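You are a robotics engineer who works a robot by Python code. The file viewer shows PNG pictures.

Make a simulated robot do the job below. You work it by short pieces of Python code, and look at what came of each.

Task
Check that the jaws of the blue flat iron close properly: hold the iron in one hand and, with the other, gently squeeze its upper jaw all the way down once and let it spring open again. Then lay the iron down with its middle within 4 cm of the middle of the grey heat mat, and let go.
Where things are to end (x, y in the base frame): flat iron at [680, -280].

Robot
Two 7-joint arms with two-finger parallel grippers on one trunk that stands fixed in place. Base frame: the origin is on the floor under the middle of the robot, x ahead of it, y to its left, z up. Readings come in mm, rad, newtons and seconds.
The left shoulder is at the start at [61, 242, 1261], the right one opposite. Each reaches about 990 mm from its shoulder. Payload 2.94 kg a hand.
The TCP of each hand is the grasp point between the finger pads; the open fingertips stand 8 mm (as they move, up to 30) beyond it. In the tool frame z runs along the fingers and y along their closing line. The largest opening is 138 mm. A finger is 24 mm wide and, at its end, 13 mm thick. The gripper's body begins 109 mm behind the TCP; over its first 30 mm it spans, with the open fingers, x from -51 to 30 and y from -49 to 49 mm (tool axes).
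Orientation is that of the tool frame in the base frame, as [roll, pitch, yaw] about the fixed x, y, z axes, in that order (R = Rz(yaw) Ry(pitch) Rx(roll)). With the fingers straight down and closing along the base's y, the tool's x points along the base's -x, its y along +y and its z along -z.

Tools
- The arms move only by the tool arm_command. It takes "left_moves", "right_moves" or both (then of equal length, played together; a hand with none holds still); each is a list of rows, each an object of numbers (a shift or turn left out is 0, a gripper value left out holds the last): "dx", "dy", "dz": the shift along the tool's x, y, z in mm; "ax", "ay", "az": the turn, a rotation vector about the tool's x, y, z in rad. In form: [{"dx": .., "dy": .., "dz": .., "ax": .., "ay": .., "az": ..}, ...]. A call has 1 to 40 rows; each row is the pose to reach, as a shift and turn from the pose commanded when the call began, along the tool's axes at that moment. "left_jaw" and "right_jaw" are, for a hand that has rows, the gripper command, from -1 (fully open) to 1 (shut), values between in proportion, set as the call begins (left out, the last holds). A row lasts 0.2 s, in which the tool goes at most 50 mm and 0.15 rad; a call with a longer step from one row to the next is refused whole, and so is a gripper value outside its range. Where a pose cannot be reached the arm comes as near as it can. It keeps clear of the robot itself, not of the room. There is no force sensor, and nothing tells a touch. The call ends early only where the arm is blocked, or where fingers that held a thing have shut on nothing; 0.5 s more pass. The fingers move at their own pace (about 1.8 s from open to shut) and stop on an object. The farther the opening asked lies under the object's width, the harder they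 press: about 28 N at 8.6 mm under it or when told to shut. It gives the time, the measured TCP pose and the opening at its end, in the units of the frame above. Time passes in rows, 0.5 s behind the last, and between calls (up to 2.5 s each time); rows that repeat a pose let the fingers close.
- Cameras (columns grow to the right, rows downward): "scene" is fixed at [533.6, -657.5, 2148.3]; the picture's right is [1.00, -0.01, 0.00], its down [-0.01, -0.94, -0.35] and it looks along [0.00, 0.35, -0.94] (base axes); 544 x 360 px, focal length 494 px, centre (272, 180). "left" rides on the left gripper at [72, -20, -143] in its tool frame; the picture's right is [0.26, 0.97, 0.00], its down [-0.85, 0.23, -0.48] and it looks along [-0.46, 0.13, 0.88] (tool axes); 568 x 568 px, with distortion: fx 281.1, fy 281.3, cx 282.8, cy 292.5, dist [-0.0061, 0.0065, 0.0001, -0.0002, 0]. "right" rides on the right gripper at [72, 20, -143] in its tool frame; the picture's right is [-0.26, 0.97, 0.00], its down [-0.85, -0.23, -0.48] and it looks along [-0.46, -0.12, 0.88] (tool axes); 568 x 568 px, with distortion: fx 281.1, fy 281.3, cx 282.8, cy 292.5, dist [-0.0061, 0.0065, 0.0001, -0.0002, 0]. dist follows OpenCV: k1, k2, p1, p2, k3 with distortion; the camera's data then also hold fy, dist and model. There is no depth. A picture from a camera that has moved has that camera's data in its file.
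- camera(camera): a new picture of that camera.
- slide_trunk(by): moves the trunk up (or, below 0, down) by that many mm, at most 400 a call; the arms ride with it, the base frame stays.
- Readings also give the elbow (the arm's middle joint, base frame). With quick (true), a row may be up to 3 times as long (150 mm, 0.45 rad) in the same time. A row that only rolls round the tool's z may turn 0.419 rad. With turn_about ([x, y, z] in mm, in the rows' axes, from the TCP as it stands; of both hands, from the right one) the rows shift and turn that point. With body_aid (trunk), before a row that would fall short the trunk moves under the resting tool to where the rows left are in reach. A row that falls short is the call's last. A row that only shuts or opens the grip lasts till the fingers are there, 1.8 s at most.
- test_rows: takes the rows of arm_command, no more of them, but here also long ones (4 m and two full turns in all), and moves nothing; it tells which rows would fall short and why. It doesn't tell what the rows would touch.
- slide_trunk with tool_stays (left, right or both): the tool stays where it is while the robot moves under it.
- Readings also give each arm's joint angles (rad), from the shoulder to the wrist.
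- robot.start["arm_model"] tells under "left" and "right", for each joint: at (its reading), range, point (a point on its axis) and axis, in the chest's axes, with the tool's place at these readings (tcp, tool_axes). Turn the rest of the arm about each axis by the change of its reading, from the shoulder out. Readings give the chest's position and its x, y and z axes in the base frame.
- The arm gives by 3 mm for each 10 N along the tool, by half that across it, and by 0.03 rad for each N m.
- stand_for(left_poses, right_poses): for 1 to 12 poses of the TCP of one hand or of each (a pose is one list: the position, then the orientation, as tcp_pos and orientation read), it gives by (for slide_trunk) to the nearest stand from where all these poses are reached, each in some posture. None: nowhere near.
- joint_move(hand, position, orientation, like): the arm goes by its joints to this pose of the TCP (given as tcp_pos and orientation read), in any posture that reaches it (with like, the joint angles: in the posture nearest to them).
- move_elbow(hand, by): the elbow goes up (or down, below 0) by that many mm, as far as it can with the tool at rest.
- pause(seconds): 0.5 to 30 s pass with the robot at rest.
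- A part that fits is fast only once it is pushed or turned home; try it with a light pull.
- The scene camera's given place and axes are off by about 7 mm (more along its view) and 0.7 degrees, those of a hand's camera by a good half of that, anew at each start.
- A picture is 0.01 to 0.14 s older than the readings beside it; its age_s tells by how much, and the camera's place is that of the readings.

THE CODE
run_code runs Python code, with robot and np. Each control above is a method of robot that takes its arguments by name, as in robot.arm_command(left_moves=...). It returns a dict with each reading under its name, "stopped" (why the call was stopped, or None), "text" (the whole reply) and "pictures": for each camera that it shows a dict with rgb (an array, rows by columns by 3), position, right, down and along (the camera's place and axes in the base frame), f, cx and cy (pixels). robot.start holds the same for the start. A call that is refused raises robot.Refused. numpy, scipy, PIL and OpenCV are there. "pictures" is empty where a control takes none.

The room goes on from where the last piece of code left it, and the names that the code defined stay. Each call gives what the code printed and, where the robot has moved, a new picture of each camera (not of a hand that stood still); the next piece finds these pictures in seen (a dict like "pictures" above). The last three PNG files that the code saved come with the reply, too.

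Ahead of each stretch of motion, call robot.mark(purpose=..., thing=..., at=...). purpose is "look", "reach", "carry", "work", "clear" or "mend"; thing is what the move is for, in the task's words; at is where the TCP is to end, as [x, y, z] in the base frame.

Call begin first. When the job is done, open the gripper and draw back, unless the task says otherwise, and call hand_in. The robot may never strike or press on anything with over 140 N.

Request:
begin()

```text
The code runs in /workdir/runs/start0.
clock: 0.0
left_tcp_pos: [706.2, -4.8, 1177.3]
left_orientation: [3.142, 0.0, 3.141]
left_width: 138.2
left_joint angles: [1.7, 0.236, -0.716, 0.84, 1.222, -2.011, 0.874]
left_elbow: [428.6, 177.7, 1298.4]
right_tcp_pos: [481.7, -515.7, 1238.1]
right_orientation: [-3.141, 0.0, 3.139]
right_width: 138.1
right_joint angles: [1.196, 1.646, -0.585, 1.768, 1.895, -2.011, 0.546]
right_elbow: [166.6, -593.0, 1339.4]
trunk travel left (down, up): [-410.0, 324.0]
chest position: [19.9, 0.1, 1238.1]
chest axes: [[0.9987, 0.0, -0.0516], [0.0, 1.0, 0.0004], [0.0516, -0.0004, 0.9987]]
at 0 s; pictures: scene, right, left
```

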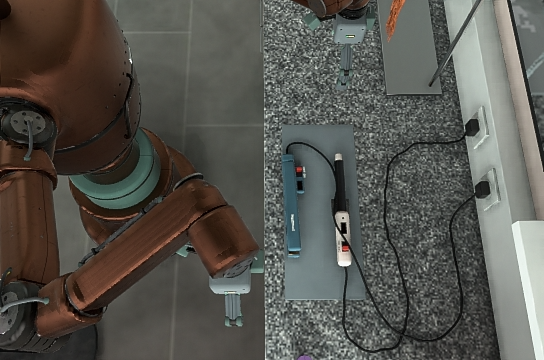

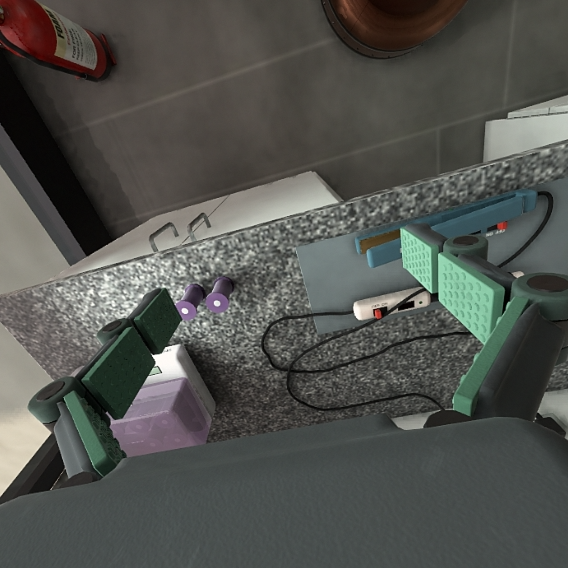

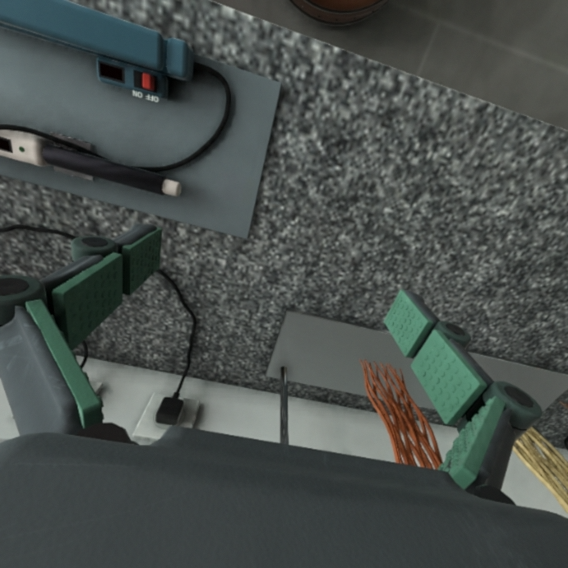

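```python
import cv2, json
from PIL import Image
st=robot.start
print(st.keys())
P=st['pictures']
for k,v in P.items():
    print(k,{a:(b if a!='rgb' else b.shape) for a,b in v.items()})
print(st['arm_model'])
def up(pic,box,s,name):
    im=Image.fromarray(np.asarray(pic['rgb']).astype(np.uint8)).crop(box)
    im=im.resize((im.width*s,im.height*s),Image.BICUBIC); im.save(name)
up(P['scene'],(260,100,420,360),5,'a.png')
up(P['right'],(280,160,568,360),4,'b.png')
up(P['left'],(0,0,300,250),4,'c.png')
```

```text
dict_keys(['stopped', 'text', 'clock', 'left_tcp_pos', 'left_orientation', 'left_width', 'left_joint angles', 'left_elbow', 'right_tcp_pos', 'right_orientation', 'right_width', 'right_joint angles', 'right_elbow', 'trunk travel left (down, up)', 'chest position', 'chest axes', 'pictures', 'arm_model'])
scene {'position': array([ 533.6, -657.5, 2148.3]), 'right': array([ 0.9999, -0.0134,  0.    ]), 'down': array([-0.0126, -0.937 , -0.3492]), 'along': array([ 0.0047,  0.3491, -0.9371]), 'f': 494.5, 'cx': 272.0, 'cy': 180.0, 'age_s': 0.096, 'rgb': (360, 544, 3)}
right {'position': array([ 408.8, -495.8, 1382.9]), 'right': array([2.628e-01, 9.649e-01, 7.000e-04]), 'down': array([ 0.849 , -0.2315,  0.4751]), 'along': array([ 0.4585, -0.1243, -0.88  ]), 'f': 281.1, 'cx': 282.8, 'cy': 292.5, 'fy': 281.3, 'dist': array([-0.0061,  0.0065,  0.0001, -0.0002,  0.    ]), 'model': 'radial', 'age_s': 0.014, 'rgb': (568, 568, 3)}
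left {'position': array([ 633.7,  -25.3, 1320.3]), 'right': array([-0.261 ,  0.9653, -0.0012]), 'down': array([0.8495, 0.2302, 0.4746]), 'along': array([ 0.4585,  0.1229, -0.8801]), 'f': 281.1, 'cx': 282.8, 'cy': 292.5, 'fy': 281.3, 'dist': array([-0.0061,  0.0065,  0.0001, -0.0002,  0.    ]), 'model': 'radial', 'age_s': 0.028, 'rgb': (568, 568, 3)}
{'left': {'at': [1.70065, 0.23562, -0.71471, 0.83863, 1.22121, -2.0101, 0.87511], 'range': [[-1.15192, 2.96706], [-0.40143, 2.56563], [-2.56563, 2.56563], [0.03491, 2.51327], [-2.86234, 2.86234], [-2.00713, 2.00713], [-3.00197, 3.00197]], 'point': [[19.6, 175.4, 0.1], [41.2, 242.1, 23.6], [152.4, 230.9, 35.4], [407.3, 178.0, 79.3], [495.2, 116.7, 121.1], [676.4, -4.5, 230.6], [679.2, -4.5, 175.6]], 'axis': [[0.0001, -0.9555, -0.2951], [-0.1299, -0.2926, 0.9474], [-0.9895, 0.0996, -0.1049], [0.037, -0.5265, -0.8494], [-0.5574, 0.6946, -0.4548], [-0.7666, -0.6409, -0.0393], [-0.0515, 0.0003, 0.9987]], 'slides': [False, False, False, False, False, False, False], 'tcp': [689.6, -4.6, -26.1], 'tool_axes': [[-0.9987, 0.0001, -0.0515], [0.0001, 1.0, -0.0003], [0.0515, -0.0003, -0.9987]]}, 'right': {'at': [1.1952, 1.64585, -0.58556, 1.76854, 1.8949, -2.0101, 0.54629], 'range': [[-1.15192, 2.96706], [-0.40143, 2.56563], [-2.56563, 2.56563], [0.03491, 2.51327], [-2.86234, 2.86234], [-2.00713, 2.00713], [-3.00197, 3.00197]], 'point': [[19.6, -174.4, 0.2], [39.9, -244.3, 13.5], [63.2, -351.6, 37.1], [143.1, -592.8, 108.6], [237.5, -568.7, 169.7], [447.8, -514.0, 280.6], [450.7, -514.0, 225.6]], 'axis': [[-0.0001, -0.9552, 0.2959], [-0.3664, -0.2753, -0.8888], [0.2074, -0.9554, 0.2104], [-0.5534, 0.0627, 0.8305], [0.7502, 0.4707, 0.4643], [0.5192, -0.8542, 0.0271], [0.0515, -0.0003, -0.9987]], 'slides': [False, False, False, False, False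, False, False], 'tcp': [461.1, -514.1, 23.9], 'tool_axes': [[-0.9987, -0.0005, -0.0515], [-0.0004, 1.0, -0.0004], [0.0515, -0.0003, -0.9987]]}}
at 0 s; pictures: a.png, b.png, c.png
```

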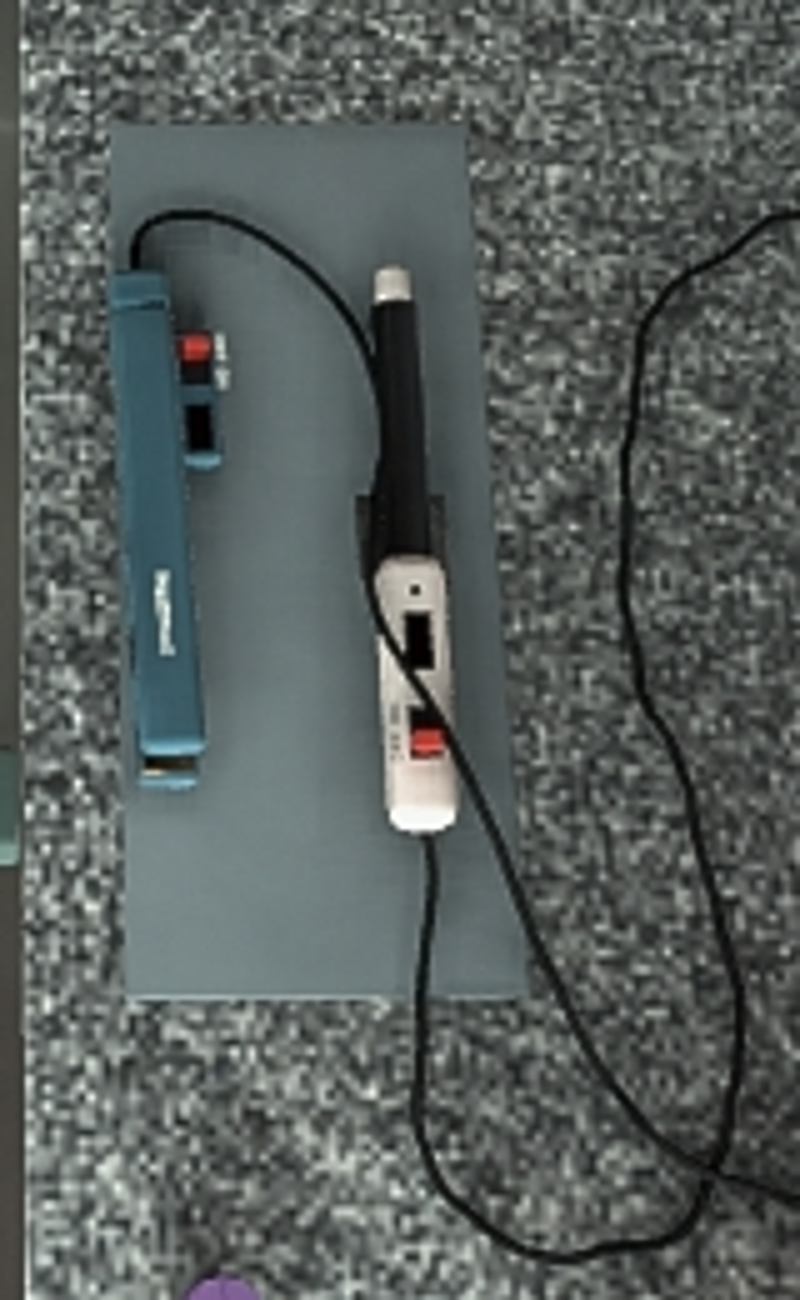

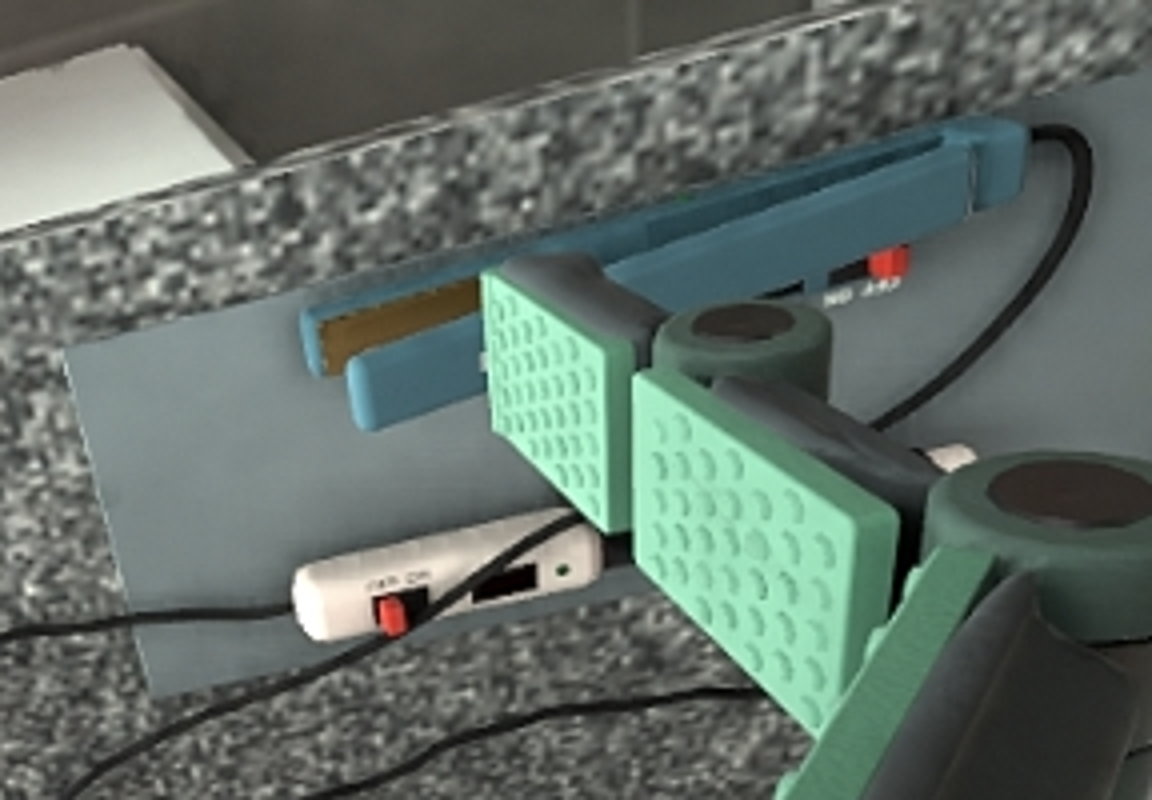

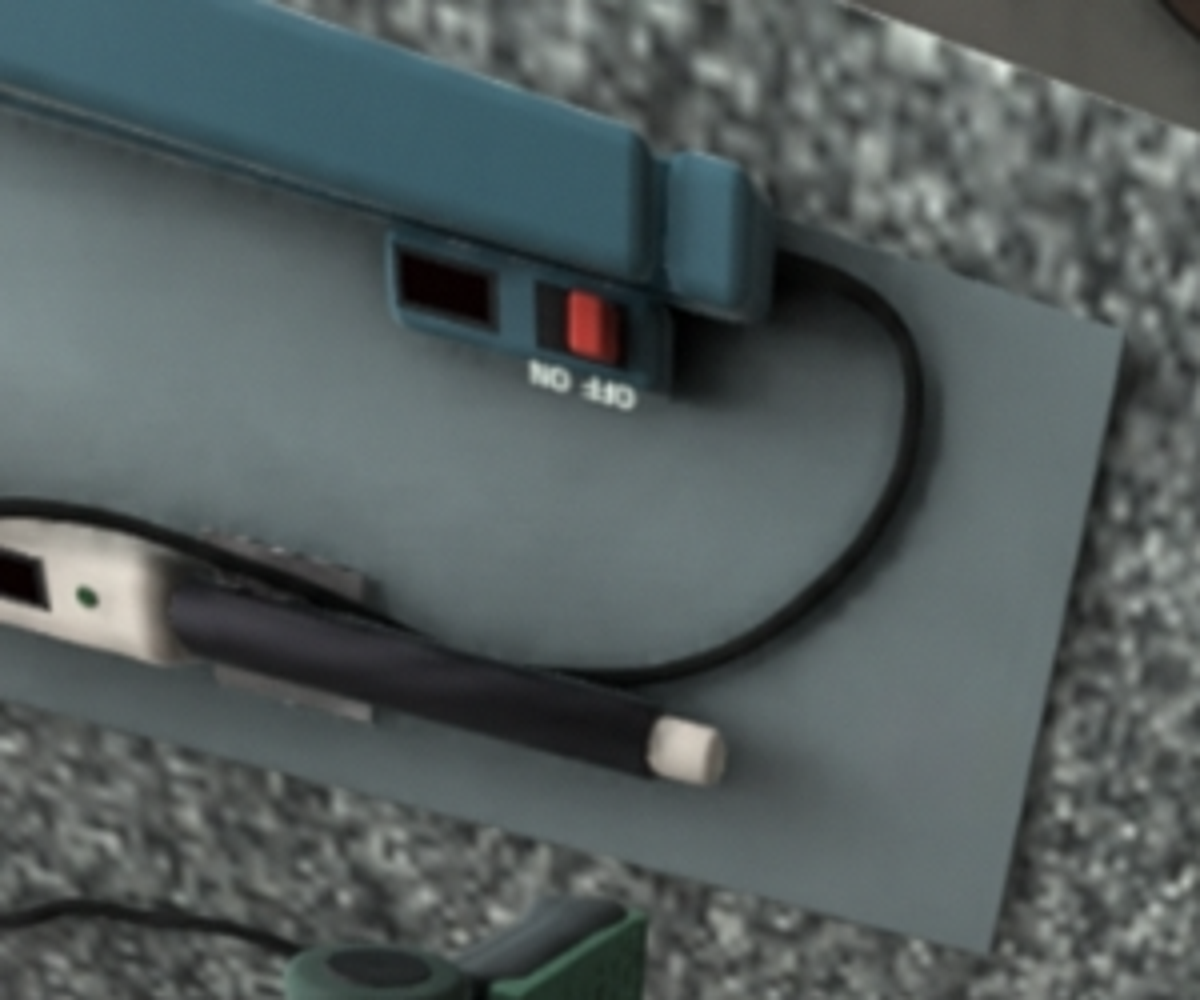

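```python
from scipy.spatial.transform import Rotation as Rot
np.set_printoptions(precision=3,suppress=True)
def ray(pic,u,v):
    if 'dist' in pic:
        K=np.array([[pic['f'],0,pic['cx']],[0,pic['fy'],pic['cy']],[0,0,1]])
        x,y=cv2.undistortPoints(np.array([[[u,v]]],float),K,np.array(pic['dist']))[0,0]
    else:
        x=(u-pic['cx'])/pic['f']; y=(v-pic['cy'])/pic['f']
    d=x*pic['right']+y*pic['down']+pic['along']
    return np.array(pic['position'],float),d/np.linalg.norm(d)
def tri(*obs):
    A=np.zeros((3,3));b=np.zeros(3);R=[]
    for p,u,v in obs:
        o,d=ray(p,u,v);M=np.eye(3)-np.outer(d,d);A+=M;b+=M@o;R.append((o,M))
    X=np.linalg.solve(A,b)
    return X,[round(float(np.linalg.norm(M@(X-o))),1) for o,M in R]
def onz(p,u,v,z):
    o,d=ray(p,u,v);return o+d*(z-o[2])/d[2]
def proj(p,X):
    d=np.array(X,float)-p['position'];z=d@p['along']
    return np.array([p['cx']+p['f']*(d@p['right'])/z,p['cy']+p.get('fy',p['f'])*(d@p['down'])/z])
S,R_,L_=P['scene'],P['right'],P['left']
s=lambda x,y:(S,260+x/5,100+y/5)
r=lambda x,y:(R_,280+x/4,160+y/4)
l=lambda x,y:(L_,x/4,y/4)
print('mat c1',tri(s(111,125),l(1125,328)))
print('mat c2',tri(s(466,125),l(990,953)))
print('mat c3',tri(s(126,995),r(65,350)))
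print('mat c4',tri(s(530,998),r(155,697)))
print('switch',tri(s(196,346),l(590,325),r(890,262)))
print('switch LR',tri(l(590,325),r(890,262)))
print('curl led',tri(s(415,590),l(87,597),r(563,570)))
print('curl led LR',tri(l(87,597),r(563,570)))
print('curl switch',tri(s(428,740),r(392,613)))
print('curl tip',tri(s(392,282),l(685,750)))
print('hinge top',tri(s(139,285),l(705,228),r(1000,172)))
print('hinge top LR',tri(l(705,228),r(1000,172)))
print('upper tip',tri(s(172,744),r(365,395)))
print('lower tip',tri(s(168,780),r(315,345)))
```

```text
mat c1 (array([573.522, -41.765, 924.796]), [3.7, 3.7])
mat c2 (array([766.2  , -42.863, 924.994]), [0.7, 0.7])
mat c3 (array([ 566.304, -513.132,  936.668]), [2.1, 2.1])
mat c4 (array([ 763.933, -514.593,  918.668]), [1.5, 1.5])
switch (array([ 614.965, -183.16 ,  938.55 ]), [6.3, 2.2, 4.7])
switch LR (array([ 616.959, -185.958,  934.816]), [0.2, 0.2])
curl led (array([ 719.864, -319.417,  949.113]), [5.2, 2.7, 4.3])
curl led LR (array([ 723.002, -322.546,  945.153]), [0.6, 0.6])
curl switch (array([ 716.964, -397.935,  957.268]), [4.2, 4.2])
curl tip (array([ 717.335, -146.783,  950.056]), [2.0, 2.0])
hinge top (array([ 586.084, -151.496,  945.847]), [6.9, 2.9, 4.7])
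hinge top LR (array([ 588.082, -154.312,  942.28 ]), [0.0, 0.0])
upper tip (array([ 589.88 , -406.675,  997.555]), [3.7, 3.7])
lower tip (array([ 590.034, -411.343,  938.821]), [3.4, 3.4])
at 0 s; pictures: none, as the robot has not moved
```

```python
def upg(pic,box,s,name,g=1.0,gain=1.0):
    a=np.asarray(pic['rgb']).astype(float)/255
    a=np.clip(gain*a**g,0,1)
    im=Image.fromarray((a*255).astype(np.uint8)).crop(box)
    im=im.resize((im.width*s,im.height*s),Image.LANCZOS); im.save(name)
upg(R_,(410,180,560,260),9,'a.png',0.9,1.4)
upg(L_,(60,10,220,120),8,'b.png',0.7,1.3)
upg(S,(190,0,400,340),4,'c.png',0.9,1.1)
def TR(res,h):
    return np.array(res[h+'_tcp_pos'],float),Rot.from_euler('xyz',res[h+'_orientation']).as_matrix()
p,Rm=TR(st,'right')
for uv in [(484,272),(492,430),(607,342),(612,535),(635,375),(637,565),(855,520)]:
    o,d=ray(*r(*uv)); o=Rm.T@(o-p); d=Rm.T@d
    print(uv,o+d*(69-o[1])/d[1])
for z in (915,920,925):
    print(z,onz(*l(1125,328),z),onz(*l(990,953),z),onz(*r(65,350),z),onz(*r(155,697),z))
```

```text
(484, 272) [18.202 69.     0.158]
(492, 430) [-5.523 69.     1.428]
(607, 342) [ 20.525  69.    -34.273]
(612, 535) [ -2.642  69.    -34.627]
(635, 375) [ 19.084  69.    -40.128]
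(637, 565) [ -3.234  69.    -40.319]
(855, 520) [ 20.192  69.    -72.767]
915 [575.717 -43.292 915.   ] [770.287 -43.137 915.   ] [ 572.876 -515.903  915.   ] [ 766.153 -516.165  915.   ]
920 [576.433 -43.07  920.   ] [768.602 -42.917 920.   ] [ 571.123 -515.689  920.   ] [ 762.334 -515.947  920.   ]
925 [577.148 -42.848 925.   ] [766.917 -42.697 925.   ] [ 569.369 -515.474  925.   ] [ 758.515 -515.729  925.   ]
at 0 s; pictures: a.png, b.png, c.png
```

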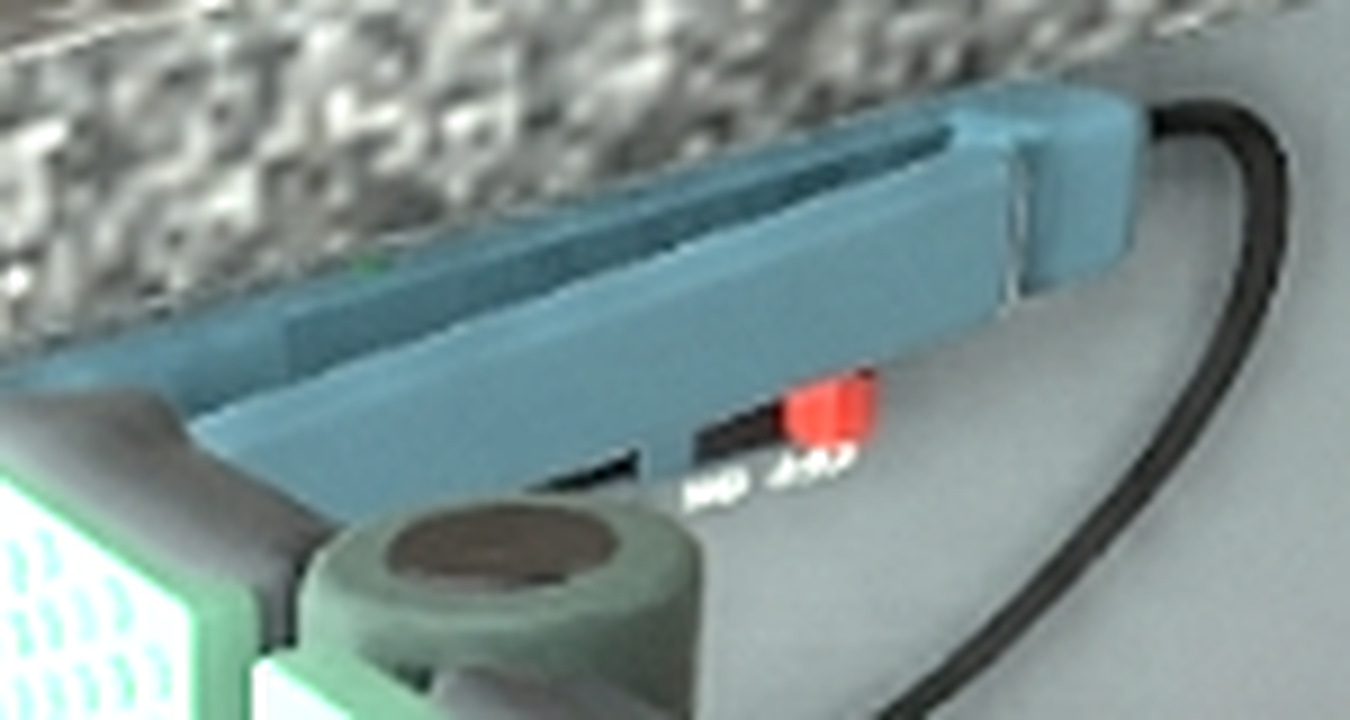

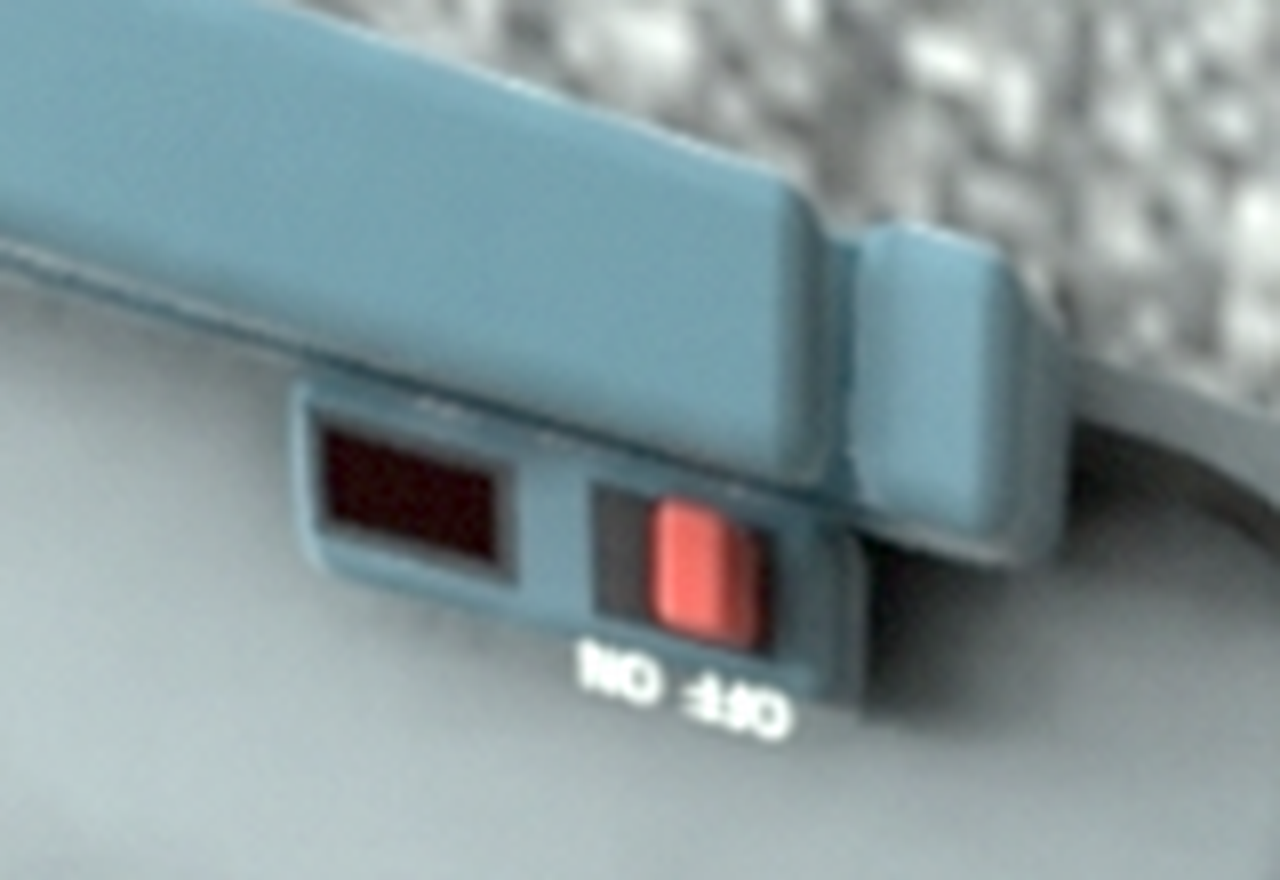

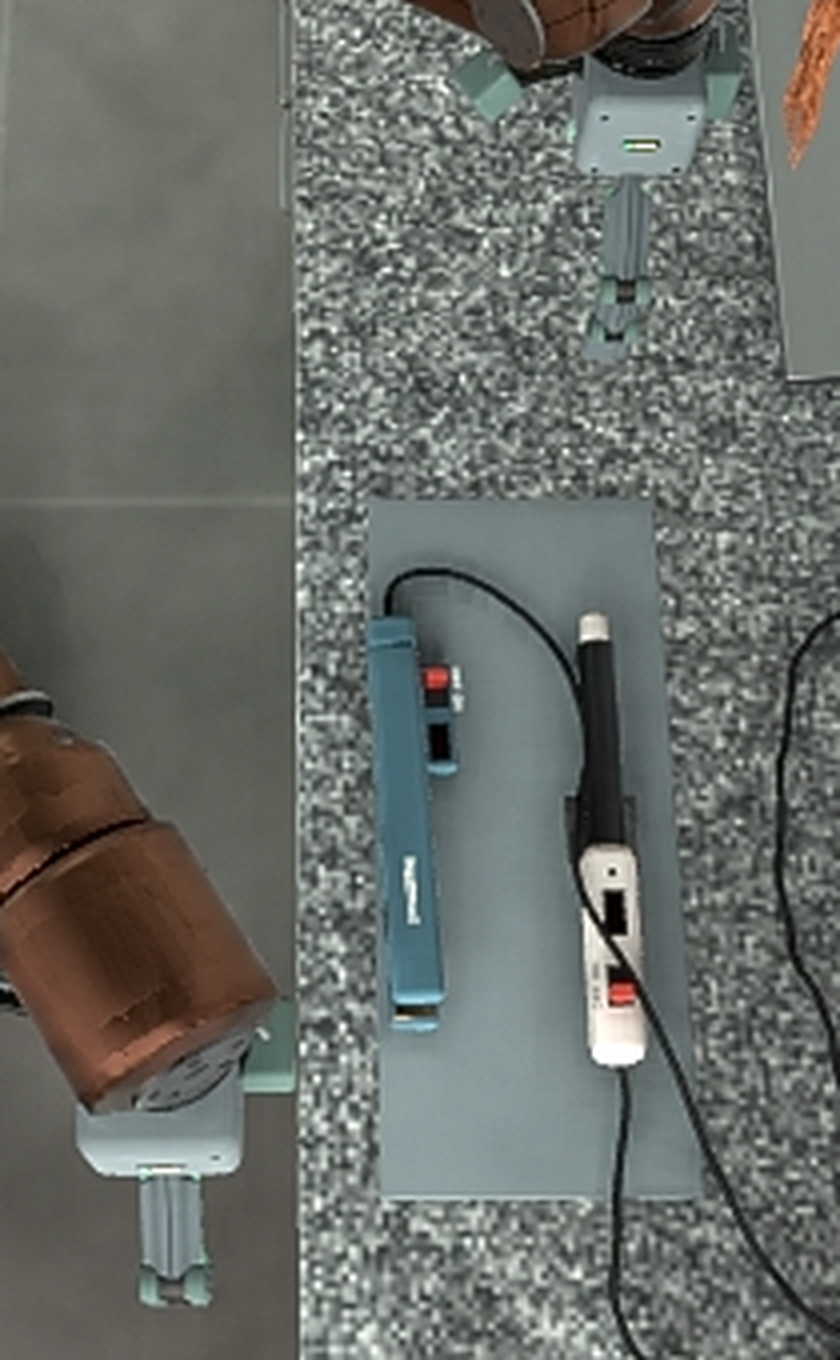

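```python
cmd={h:TR(st,h) for h in ('left','right')}
def rel(h,p,R):
    p0,R0=cmd[h]
    d=R0.T@(np.array(p,float)-p0); a=Rot.from_matrix(R0.T@R).as_rotvec()
    return dict(dx=float(d[0]),dy=float(d[1]),dz=float(d[2]),ax=float(a[0]),ay=float(a[1]),az=float(a[2]))
RL=Rot.from_euler('xyz',[np.pi,0,np.pi/2]).as_matrix()
print(RL)
print(robot.test_rows(left_moves=[rel('left',p,RL) for p in ([592,-150,1040],[592,-150,950],[630,-150,1060],[655,-150,950],[655,-150,1100])])['text'])
RRa=np.array([[0,-1,0],[0,0,-1],[1,0,0]],float).T
RRb=np.array([[0,1,0],[0,0,1],[1,0,0]],float).T
for RR in (RRa,RRb):
    t=robot.test_rows(right_moves=[rel('right',p,RR) for p in ([520,-360,1065],[625,-360,1065],[625,-360,1040])])
    print(t)
upg(L_,(0,200,200,400),6,'a.png',0.7,1.3)
upg(L_,(360,260,560,460),6,'b.png',0.7,1.3)
upg(R_,(40,260,240,460),6,'c.png',0.6,1.3)
```

```text
[[ 0.  1.  0.]
 [ 1. -0. -0.]
 [ 0.  0. -1.]]
every row is in reach
{'stopped': None, 'text': 'right hand would fall short: row 1, 2, 3 (row 1: joint 1, 4 at its end (1 is at the shoulder); short by 118.0 mm and 1.047 rad; another posture of the arm reaches the last pose; with body_aid the robot looks for a place from which the rows are in reach)', 'right hand would fall short': 'row 1, 2, 3 (row 1: joint 1, 4 at its end (1 is at the shoulder); short by 118.0 mm and 1.047 rad; another posture of the arm reaches the last pose; with body_aid the robot looks for a place from which the rows are in reach)', 'pictures': {}}
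{'stopped': None, 'text': 'right hand would fall short: row 1, 2 (row 1: joint 4, 5 at its end (1 is at the shoulder); short by 56.0 mm and 0.506 rad; another posture of the arm reaches the last pose; with body_aid the robot looks for a place from which the rows are in reach)', 'right hand would fall short': 'row 1, 2 (row 1: joint 4, 5 at its end (1 is at the shoulder); short by 56.0 mm and 0.506 rad; another posture of the arm reaches the last pose; with body_aid the robot looks for a place from which the rows are in reach)', 'pictures': {}}
at 0 s; pictures: scene, a.png, b.png, c.png
```

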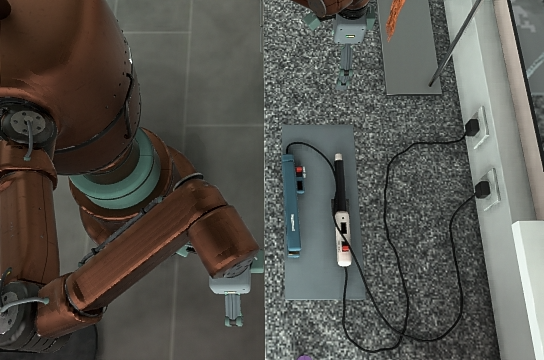

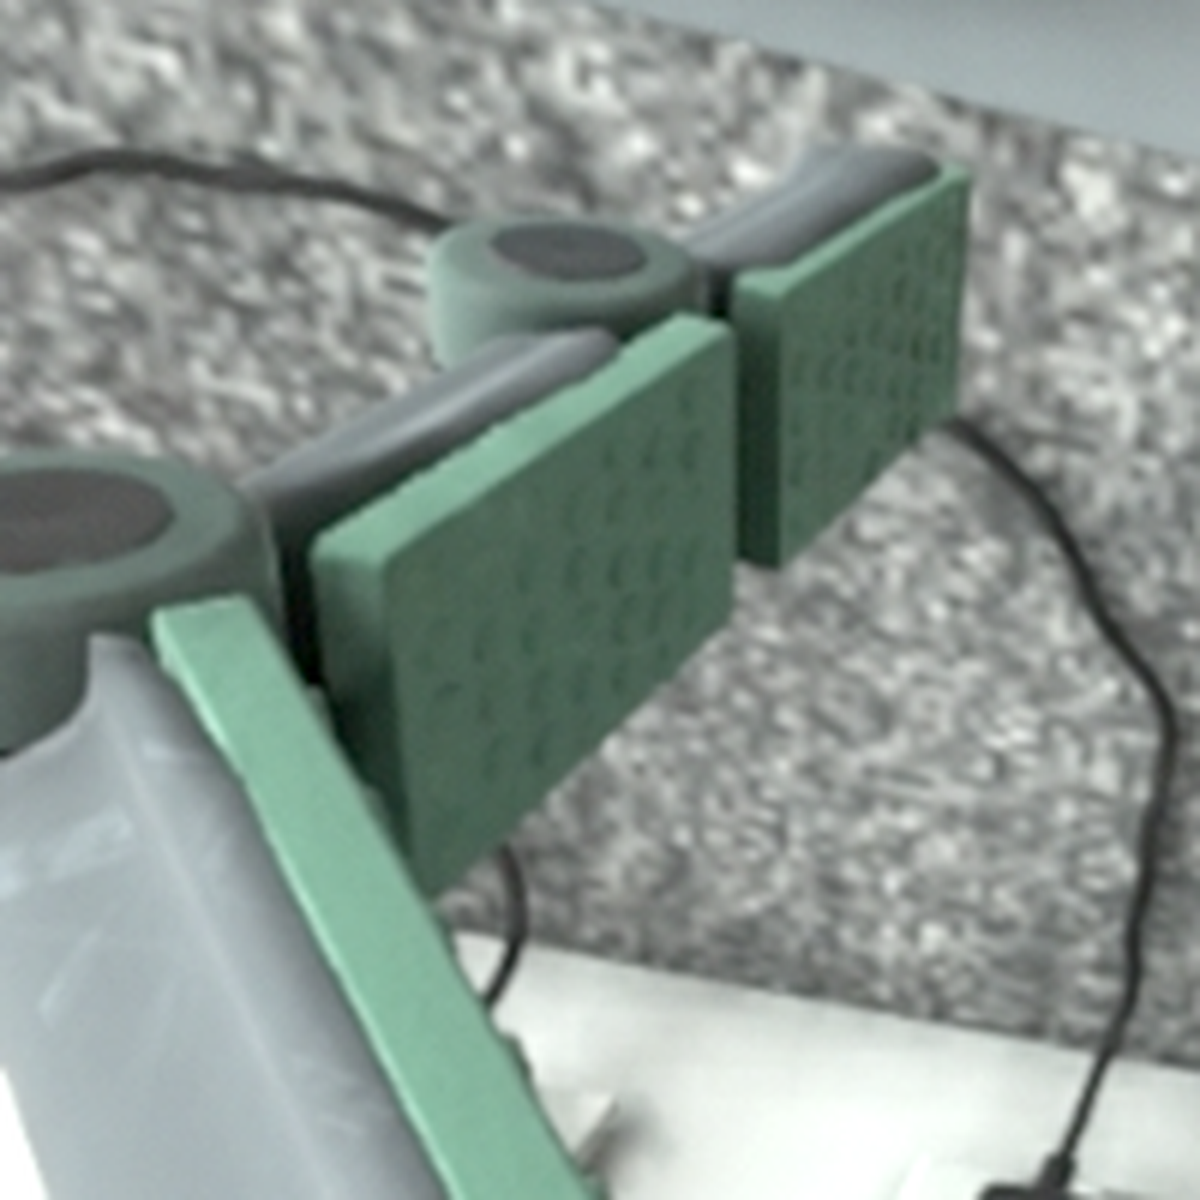

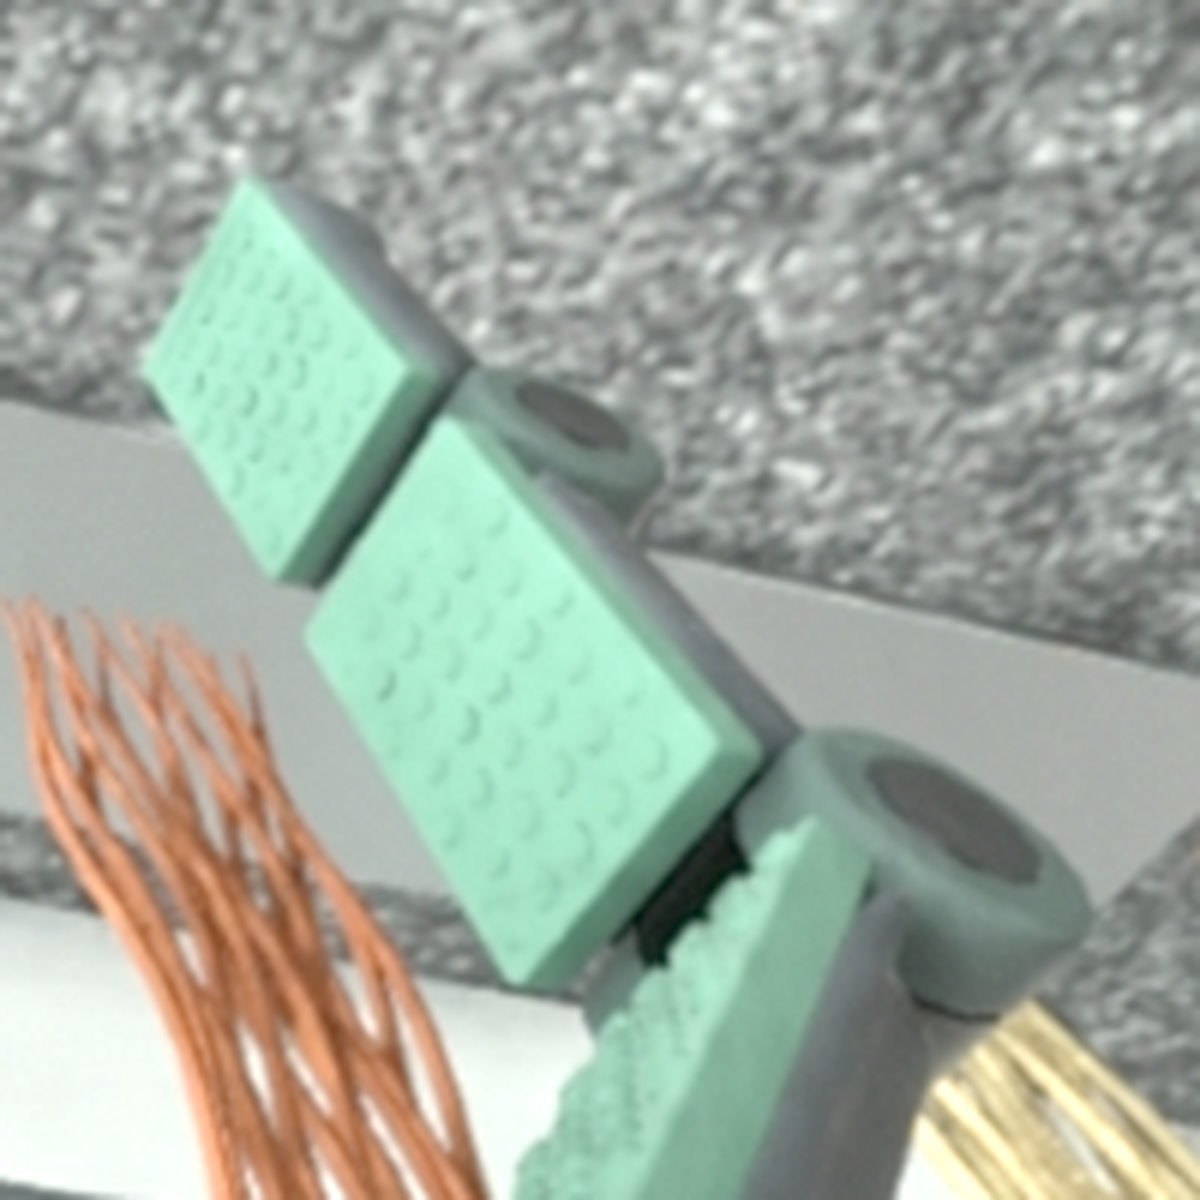

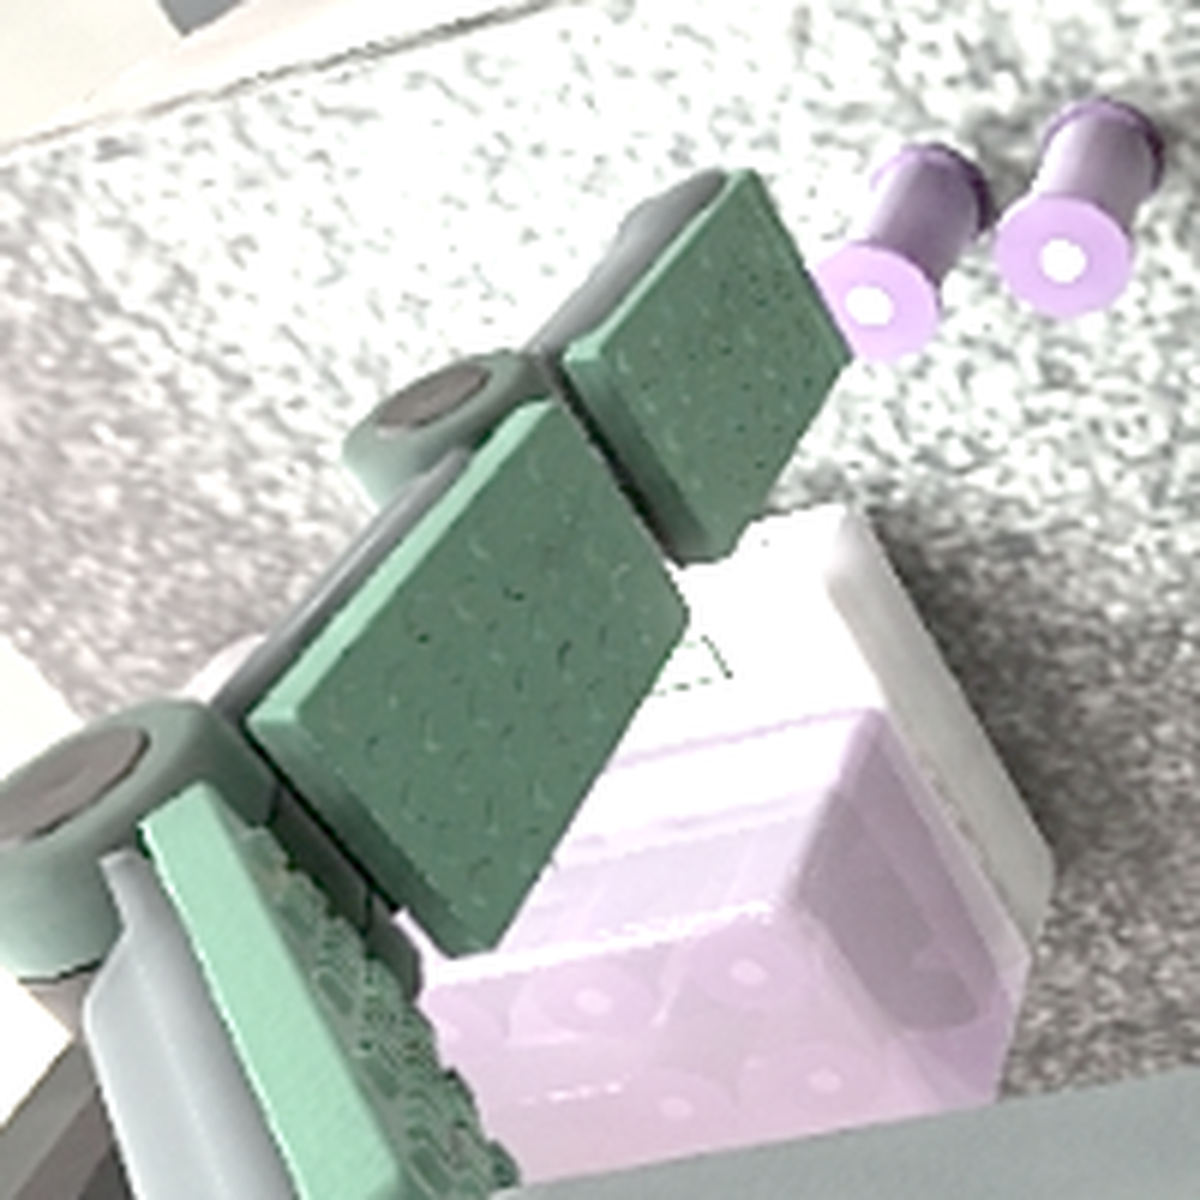

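```python
from scipy.optimize import least_squares
def camtool(pic,res,h):
    p,R=TR(res,h)
    C=np.array([pic['right'],pic['down'],pic['along']]).T
    return R.T@(pic['position']-p),R.T@C
CT={h:camtool(P[h],st,h) for h in ('left','right')}
print(CT)
def pj(o,C,X,pic):
    d=C.T@(np.array(X,float)-o); x,y=d[0]/d[2],d[1]/d[2]
    if 'dist' in pic:
        k1,k2,p1,p2,k3=pic['dist']; r2=x*x+y*y; f=1+k1*r2+k2*r2*r2
        x,y=x*f+2*p1*x*y+p2*(r2+2*x*x),y*f+p1*(r2+2*y*y)+2*p2*x*y
    return np.array([pic['cx']+pic['f']*x,pic['cy']+pic.get('fy',pic['f'])*y])
def mk(off,sc,pts): return [(off[0]+a/sc,off[1]+b/sc) for a,b in pts]
pads={('left',-1):mk((0,200),6,[(968,178),(957,415),(778,293),(778,568),(733,332),(735,612),(388,562)]),
('left',1):mk((360,260),6,[(245,178),(142,372),(410,365),(275,580),(445,415),(302,632),(722,738),(513,985)]),
('right',-1):mk((40,260),6,[(753,170),(855,355),(597,358),(725,560),(556,402),(692,612),(298,720),(492,952)]),
('right',1):mk((280,160),4,[(484,272),(492,430),(607,342),(612,535),(635,375),(637,565),(855,520)])}
def padres(c,g):
    out=[]
    for (h,sg),pts in pads.items():
        o=CT[h][0]+c[h][:3]; C=Rot.from_rotvec(c[h][3:]).as_matrix()@CT[h][1]
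        for i,uv in enumerate(pts):
            X=[g[4]*(1 if i%2==0 else -1),sg*g[5],g[i//2]]
            out+=list((pj(o,C,X,P[h])-uv)/0.7)
    out+=[(g[0]-8)/0.5,(g[4]-12)/0.5,(g[5]-69)/0.7]
    for h in ('left','right'): out+=list(c[h][:3]/3)+list(c[h][3:]/0.006)
    return out
def f(x): return padres({'left':x[:6],'right':x[6:12]},x[12:])
so=least_squares(f,np.r_[np.zeros(12),8,-28,-34,-70,12,69])
print(so.x,so.cost); print(np.array(f(so.x)))
AM=st['arm_model']
def fk(h,q,res=st):
    m=AM[h]; R=np.eye(3); t=np.zeros(3); pts=[]
    for i in range(7):
        a=np.array(m['axis'][i]);a/=np.linalg.norm(a); p=np.array(m['point'][i])
        pts.append(R@p+t)
        Ri=Rot.from_rotvec(a*(q[i]-m['at'][i])).as_matrix()
        t=t+R@(p-Ri@p); R=R@Ri
    Cc=np.array(res['chest axes']).T; cp=np.array(res['chest position'])
    return cp+Cc@(R@np.array(m['tcp'])+t),Cc@R@np.array(m['tool_axes']).T,[cp+Cc@p for p in pts]
print(fk('right',st['right_joint angles']))
def ik(h,p,R,q0,w=0.02):
    rg=np.array(AM[h]['range'])
    def f(q):
        pp,RR,_=fk(h,q); return np.r_[(pp-p)/100,Rot.from_matrix(RR@R.T).as_rotvec(),w*(q-q0)]
    s_=least_squares(f,np.clip(q0,rg[:,0]+1e-3,rg[:,1]-1e-3),bounds=(rg[:,0],rg[:,1]))
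    return s_.x,np.linalg.norm(s_.fun[:6])
rng=np.random.default_rng(0); rg=np.array(AM['right']['range'])
for nm,RR in (('a',RRa),('b',RRb)):
    for p in ([560,-360,1065],[650,-360,1060]):
        print(nm,p)
        for k in range(8):
            q0=np.array(st['right_joint angles']) if k==0 else rng.uniform(rg[:,0],rg[:,1])
            q,e=ik('right',np.array(p),RR,q0)
            if e<0.02: print('  ',k,q,round(e,3),fk('right',q)[2][3])
```

```text
{'left': (array([  72.488,  -20.601, -142.992]), array([[ 0.262, -0.849, -0.458],
       [ 0.965,  0.231,  0.124],
       [ 0.001, -0.475,  0.88 ]])), 'right': (array([  72.951,   19.625, -144.812]), array([[-0.26 , -0.85 , -0.459],
       [ 0.966, -0.23 , -0.123],
       [-0.001, -0.475,  0.88 ]]))}
[ -6.37    3.001   1.81    0.002   0.015   0.002  -6.379  -1.5     1.364
  -0.002   0.012   0.      7.912 -26.175 -32.952 -66.794  11.605  70.215] 51.48718885336019
[-0.437 -1.449 -1.676 -2.266  1.11   0.813 -0.161  1.503  0.375 -0.706
 -0.478  1.347  0.703 -0.038  0.587 -0.554  1.688 -1.477 -1.275  0.006
  0.003  0.202 -0.11  -0.457  1.061  0.609 -1.614  0.199  0.382  1.132
 -0.595 -0.849 -1.684 -0.16   0.11  -1.448  0.052  1.142  0.66  -0.761
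  0.638  1.231 -0.024 -1.281  0.393  2.289  1.151 -0.674  2.348 -2.245
 -0.823  3.365 -0.941 -0.498  0.113 -0.851  0.243 -1.182 -1.02   0.915
 -0.176 -0.79   1.736 -2.123  1.     0.603  0.337  2.524  0.41  -2.126
 -0.5    0.455 -0.323  2.027  0.015]
(array([ 481.547, -514.129, 1238.557]), array([[-1.   , -0.001,  0.   ],
       [-0.001,  1.   ,  0.   ],
       [-0.   , -0.   , -1.   ]]), [array([  39.485, -174.3  , 1237.219]), array([  60.452, -244.201, 1249.441]), array([  84.933, -351.506, 1271.79 ]), array([ 168.381, -592.722, 1339.072]), array([ 265.739, -568.69 , 1395.374]), array([ 481.367, -514.12 , 1495.609]), array([ 481.456, -514.101, 1440.531])])
a [560, -360, 1065]
   0 [ 0.537  1.57  -1.256  2.242 -0.903 -1.106  0.703] 0.002 [ 130.271 -614.418 1228.692]
   1 [-0.158  0.738 -0.2    2.261 -0.567 -0.575 -0.387] 0.002 [  -1.405 -495.597  957.44 ]
   2 [ 1.603 -0.401  2.566  2.274 -2.531  1.802 -0.413] 0.005 [ 355.497  -28.467 1158.716]
   4 [-0.159  0.616  0.255  2.307 -2.814  0.565  1.95 ] 0.002 [  -5.059 -471.075  938.053]
   5 [ 0.185 -0.348  0.823  2.228 -2.246  1.016  0.546] 0.001 [ 103.947 -139.642  882.847]
   6 [ 0.24  -0.401  0.895  2.23  -2.244  1.064  0.484] 0.002 [ 118.022 -120.676  891.857]
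a [650, -360, 1060]
   0 [ 0.682  1.424 -1.244  2.015 -0.805 -0.967  0.673] 0.002 [ 178.304 -598.401 1196.738]
   3 [ 0.456 -0.401  0.654  2.231  0.422 -1.019 -2.363] 0.002 [ 187.073 -106.839  919.029]
   4 [ 0.567  1.391 -1.096  2.01  -0.806 -0.922  0.612] 0.001 [ 166.727 -599.086 1176.078]
   5 [ 1.073  1.466 -1.731  2.019 -0.804 -1.084  0.846] 0.001 [ 212.098 -588.055 1252.913]
   6 [ 0.073  0.63   0.15   2.078 -2.862  0.552  1.957] 0.002 [  82.765 -471.794  938.152]
   7 [ 1.646 -0.401  2.134  2.217  0.335 -1.57   3.001] 0.001 [ 362.596  -28.372 1183.384]
b [560, -360, 1065]
   0 [ 0.291  1.539 -0.634  2.479  2.669  1.058  0.261] 0.002 [ 109.303 -617.688 1216.358]
   3 [ 0.204 -0.401  0.527  2.476  0.476 -1.075  0.874] 0.003 [ 113.167 -113.139  893.776]
   4 [-0.042  1.236 -0.497  2.222 -0.858 -0.809 -2.828] 0.001 [  49.389 -597.148 1098.309]
   5 [ 1.88   1.312 -2.566  2.478  2.57   1.579  0.863] 0.002 [ 279.236 -522.573 1381.226]
   6 [ 0.479  1.586 -0.862  2.491  2.639  1.121  0.337] 0.002 [ 127.261 -615.162 1239.531]
   7 [ 0.242 -0.401  0.898  2.23  -2.245  1.067 -2.657] 0.002 [ 118.627 -120.664  891.988]
b [650, -360, 1060]
   0 [ 0.468  1.373 -0.665  2.224  2.766  0.905  0.14 ] 0.002 [ 156.74  -601.257 1171.464]
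   2 [ 0.458 -0.401  0.658  2.231  0.424 -1.023  0.776] 0.004 [ 187.584 -106.824  919.254]
   4 [ 0.109  0.872 -0.36   2.016 -0.627 -0.604  3.002] 0.002 [  93.633 -526.239  989.891]
   6 [ 0.102  0.233  0.026  2.136  0.014 -0.616  1.79 ] 0.002 [  92.839 -333.938  875.046]
   7 [ 0.073  0.629  0.15   2.078 -2.862  0.553 -1.185] 0.002 [  82.883 -471.493  937.943]
at 0 s; pictures: none, as the robot has not moved
```

```python
Rz=lambda a:Rot.from_euler('z',a,degrees=True).as_matrix()
Ry=lambda a:Rot.from_euler('y',a,degrees=True).as_matrix()
Rx=lambda a:Rot.from_euler('x',a,degrees=True).as_matrix()
for nm,RR in (('a',RRa),('b',RRb)):
    for yaw in (-15,0,15,30,45):
        Rr=Rz(yaw)@RR; pe=np.array([655,-360,1060.]); pp=pe-75*Rr[:,2]
        t=robot.test_rows(right_moves=[rel('right',p,Rr) for p in (pp,pe,pe-[0,0,25])])
        q,e=ik('right',pp,Rr,np.array(st['right_joint angles']))
        print(nm,yaw,t['text'][:130],q)
q0=np.array(st['right_joint angles'])
for nm,RR in (('a',RRa),('b',RRb)):
    q1,e=ik('right',np.array([580,-360,1060.]),RR,q0)
    for u in np.linspace(0,1,9):
        p,R,pts=fk('right',q0+u*(q1-q0)); print(nm,u,p.round(),R[:,2],R[:,0])
```

```text
a -15 every row is in reach [ 0.784  1.317 -1.457  2.255 -0.65  -1.533  0.469]
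a 0 every row is in reach [ 0.574  1.532 -1.263  2.188 -0.884 -1.079  0.7  ]
a 15 every row is in reach [ 0.652  1.689 -1.319  2.003 -1.321 -0.785  1.243]
a 30 every row is in reach [-0.168  1.199 -0.15   2.037  0.582  0.17  -1.079]
a 45 right hand would fall short: row 1, 2, 3 (row 1: joint 3 at its end (1 is at the shoulder); short by 82.0 mm and 0.89 rad; another [ 0.233  1.545 -0.755  1.771  0.669  0.712 -0.96 ]
b -15 right hand would fall short: row 1, 2, 3 (row 1: joint 3, 7 at its end (1 is at the shoulder); short by 87.0 mm and 0.716 rad; ano [ 0.074 -0.401  0.129  2.306 -0.225 -0.656  1.345]
b 0 right hand would fall short: row 1, 2, 3 (row 1: joint 3, 7 at its end (1 is at the shoulder); short by 80.0 mm and 0.646 rad; ano [ 0.3    1.482 -0.609  2.418  2.689  1.011  0.217]
b 15 every row is in reach [-0.078  1.488 -0.215  2.288  2.476  0.501  0.424]
b 30 right hand would fall short: row 1, 2, 3 (row 1: joint 3, 5 at its end (1 is at the shoulder); short by 62.0 mm and 0.471 rad; ano [ 0.004  0.489  0.449  2.129  1.457 -0.864  0.917]
b 45 every row is in reach [ 0.064  0.791  0.388  1.815  2.027 -0.948  0.572]
a 0.0 [ 482. -514. 1239.] [ 0.  0. -1.] [-1.    -0.001 -0.   ]
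a 0.125 [ 522. -573. 1200.] [ 0.096 -0.259 -0.961] [-0.988  0.089 -0.123]
a 0.25 [ 555. -621. 1179.] [ 0.197 -0.503 -0.841] [-0.965  0.053 -0.258]
a 0.375 [ 586. -647. 1171.] [ 0.323 -0.681 -0.657] [-0.929 -0.095 -0.358]
a 0.5 [ 615. -642. 1168.] [ 0.482 -0.756 -0.444] [-0.863 -0.32  -0.391]
a 0.625 [ 637. -605. 1158.] [ 0.661 -0.709 -0.246] [-0.743 -0.571 -0.35 ]
a 0.75 [ 644. -540. 1137.] [ 0.83  -0.549 -0.099] [-0.554 -0.794 -0.25 ]
a 0.875 [ 627. -454. 1103.] [ 0.954 -0.3   -0.019] [-0.3   -0.946 -0.123]
a 1.0 [ 580. -360. 1060.] [ 1.    -0.002 -0.001] [-0.002 -1.     0.   ]
b 0.0 [ 482. -514. 1239.] [ 0.  0. -1.] [-1.    -0.001 -0.   ]
b 0.125 [ 531. -427. 1185.] [ 0.134  0.258 -0.957] [-0.983 -0.088 -0.161]
b 0.25 [ 562. -341. 1153.] [ 0.237  0.515 -0.824] [-0.948 -0.063 -0.312]
b 0.375 [ 581. -271. 1143.] [ 0.338  0.714 -0.613] [-0.906  0.072 -0.416]
b 0.5 [ 597. -228. 1145.] [ 0.465  0.807 -0.364] [-0.849  0.29  -0.443]
b 0.625 [ 610. -219. 1147.] [ 0.626  0.769 -0.133] [-0.749  0.543 -0.381]
b 0.75 [ 619. -243. 1138.] [0.799 0.601 0.022] [-0.578  0.777 -0.251]
b 0.875 [ 613. -294. 1108.] [0.942 0.33  0.066] [-0.323  0.941 -0.102]
b 1.0 [ 580. -360. 1060.] [1.    0.002 0.   ] [-0.002  1.     0.   ]
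at 0 s; pictures: scene
```

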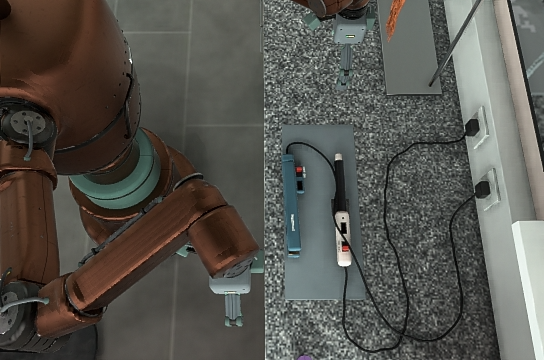

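```python
from scipy.interpolate import CubicSpline
jaw=lambda w:float(np.clip(1-2*w/138.,-1,1))
def path(h,p,R,n,via=None):
    p0,R0=cmd[h]; p=np.array(p,float); a=Rot.from_matrix(R0.T@R).as_rotvec(); out=[]
    for i in range(1,n+1):
        u=i/n; u=u*u*(3-2*u)
        if via is None: q=p0+u*(p-p0)
        else: q=(1-u)**2*p0+2*u*(1-u)*np.array(via,float)+u*u*p
        out.append((q,R0@Rot.from_rotvec(a*u).as_matrix()))
    return out
def show(res):
    print('stopped:',res['stopped']); print(res['text'])
def go(left=None,right=None,lw=None,rw=None):
    global last
    kw={}
    if left: kw['left_moves']=[rel('left',*x) for x in left]
    if right: kw['right_moves']=[rel('right',*x) for x in right]
    if lw is not None: kw['left_jaw']=jaw(lw)
    if rw is not None: kw['right_jaw']=jaw(rw)
    res=robot.arm_command(**kw)
    if left: cmd['left']=left[-1]
    if right: cmd['right']=right[-1]
    last=res; show(res); return res
robot.mark(purpose='reach',thing='blue flat iron',at=[589,-151,952])
r1=go(left=path('left',[589,-151,1025],RL,17,via=[600,-140,1120]),lw=66)
```

```text
stopped: None
clock: 3.8
left_tcp_pos: [590.9, -152.4, 1024.4]
left_orientation: [3.141, -0.005, 1.575]
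left_width: 65.7
left_joint angles: [1.635, 0.201, -1.18, 1.272, 1.525, -1.656, -0.185]
left_elbow: [430.5, 169.8, 1255.6]
right_tcp_pos: [481.6, -515.7, 1238.1]
right_orientation: [-3.141, 0.0, 3.139]
right_width: 138.1
right_joint angles: [1.194, 1.646, -0.585, 1.768, 1.895, -2.011, 0.546]
right_elbow: [166.6, -593.0, 1339.4]
left joints allow a turn about the tool's z of: [2.793, -3.142]
trunk travel left (down, up): [-410.0, 324.0]
chest position: [19.8, 0.1, 1238.2]
chest axes: [[0.9987, 0.0, -0.0515], [0.0, 1.0, 0.0004], [0.0515, -0.0004, 0.9987]]
at 4 s; pictures: scene, left
```

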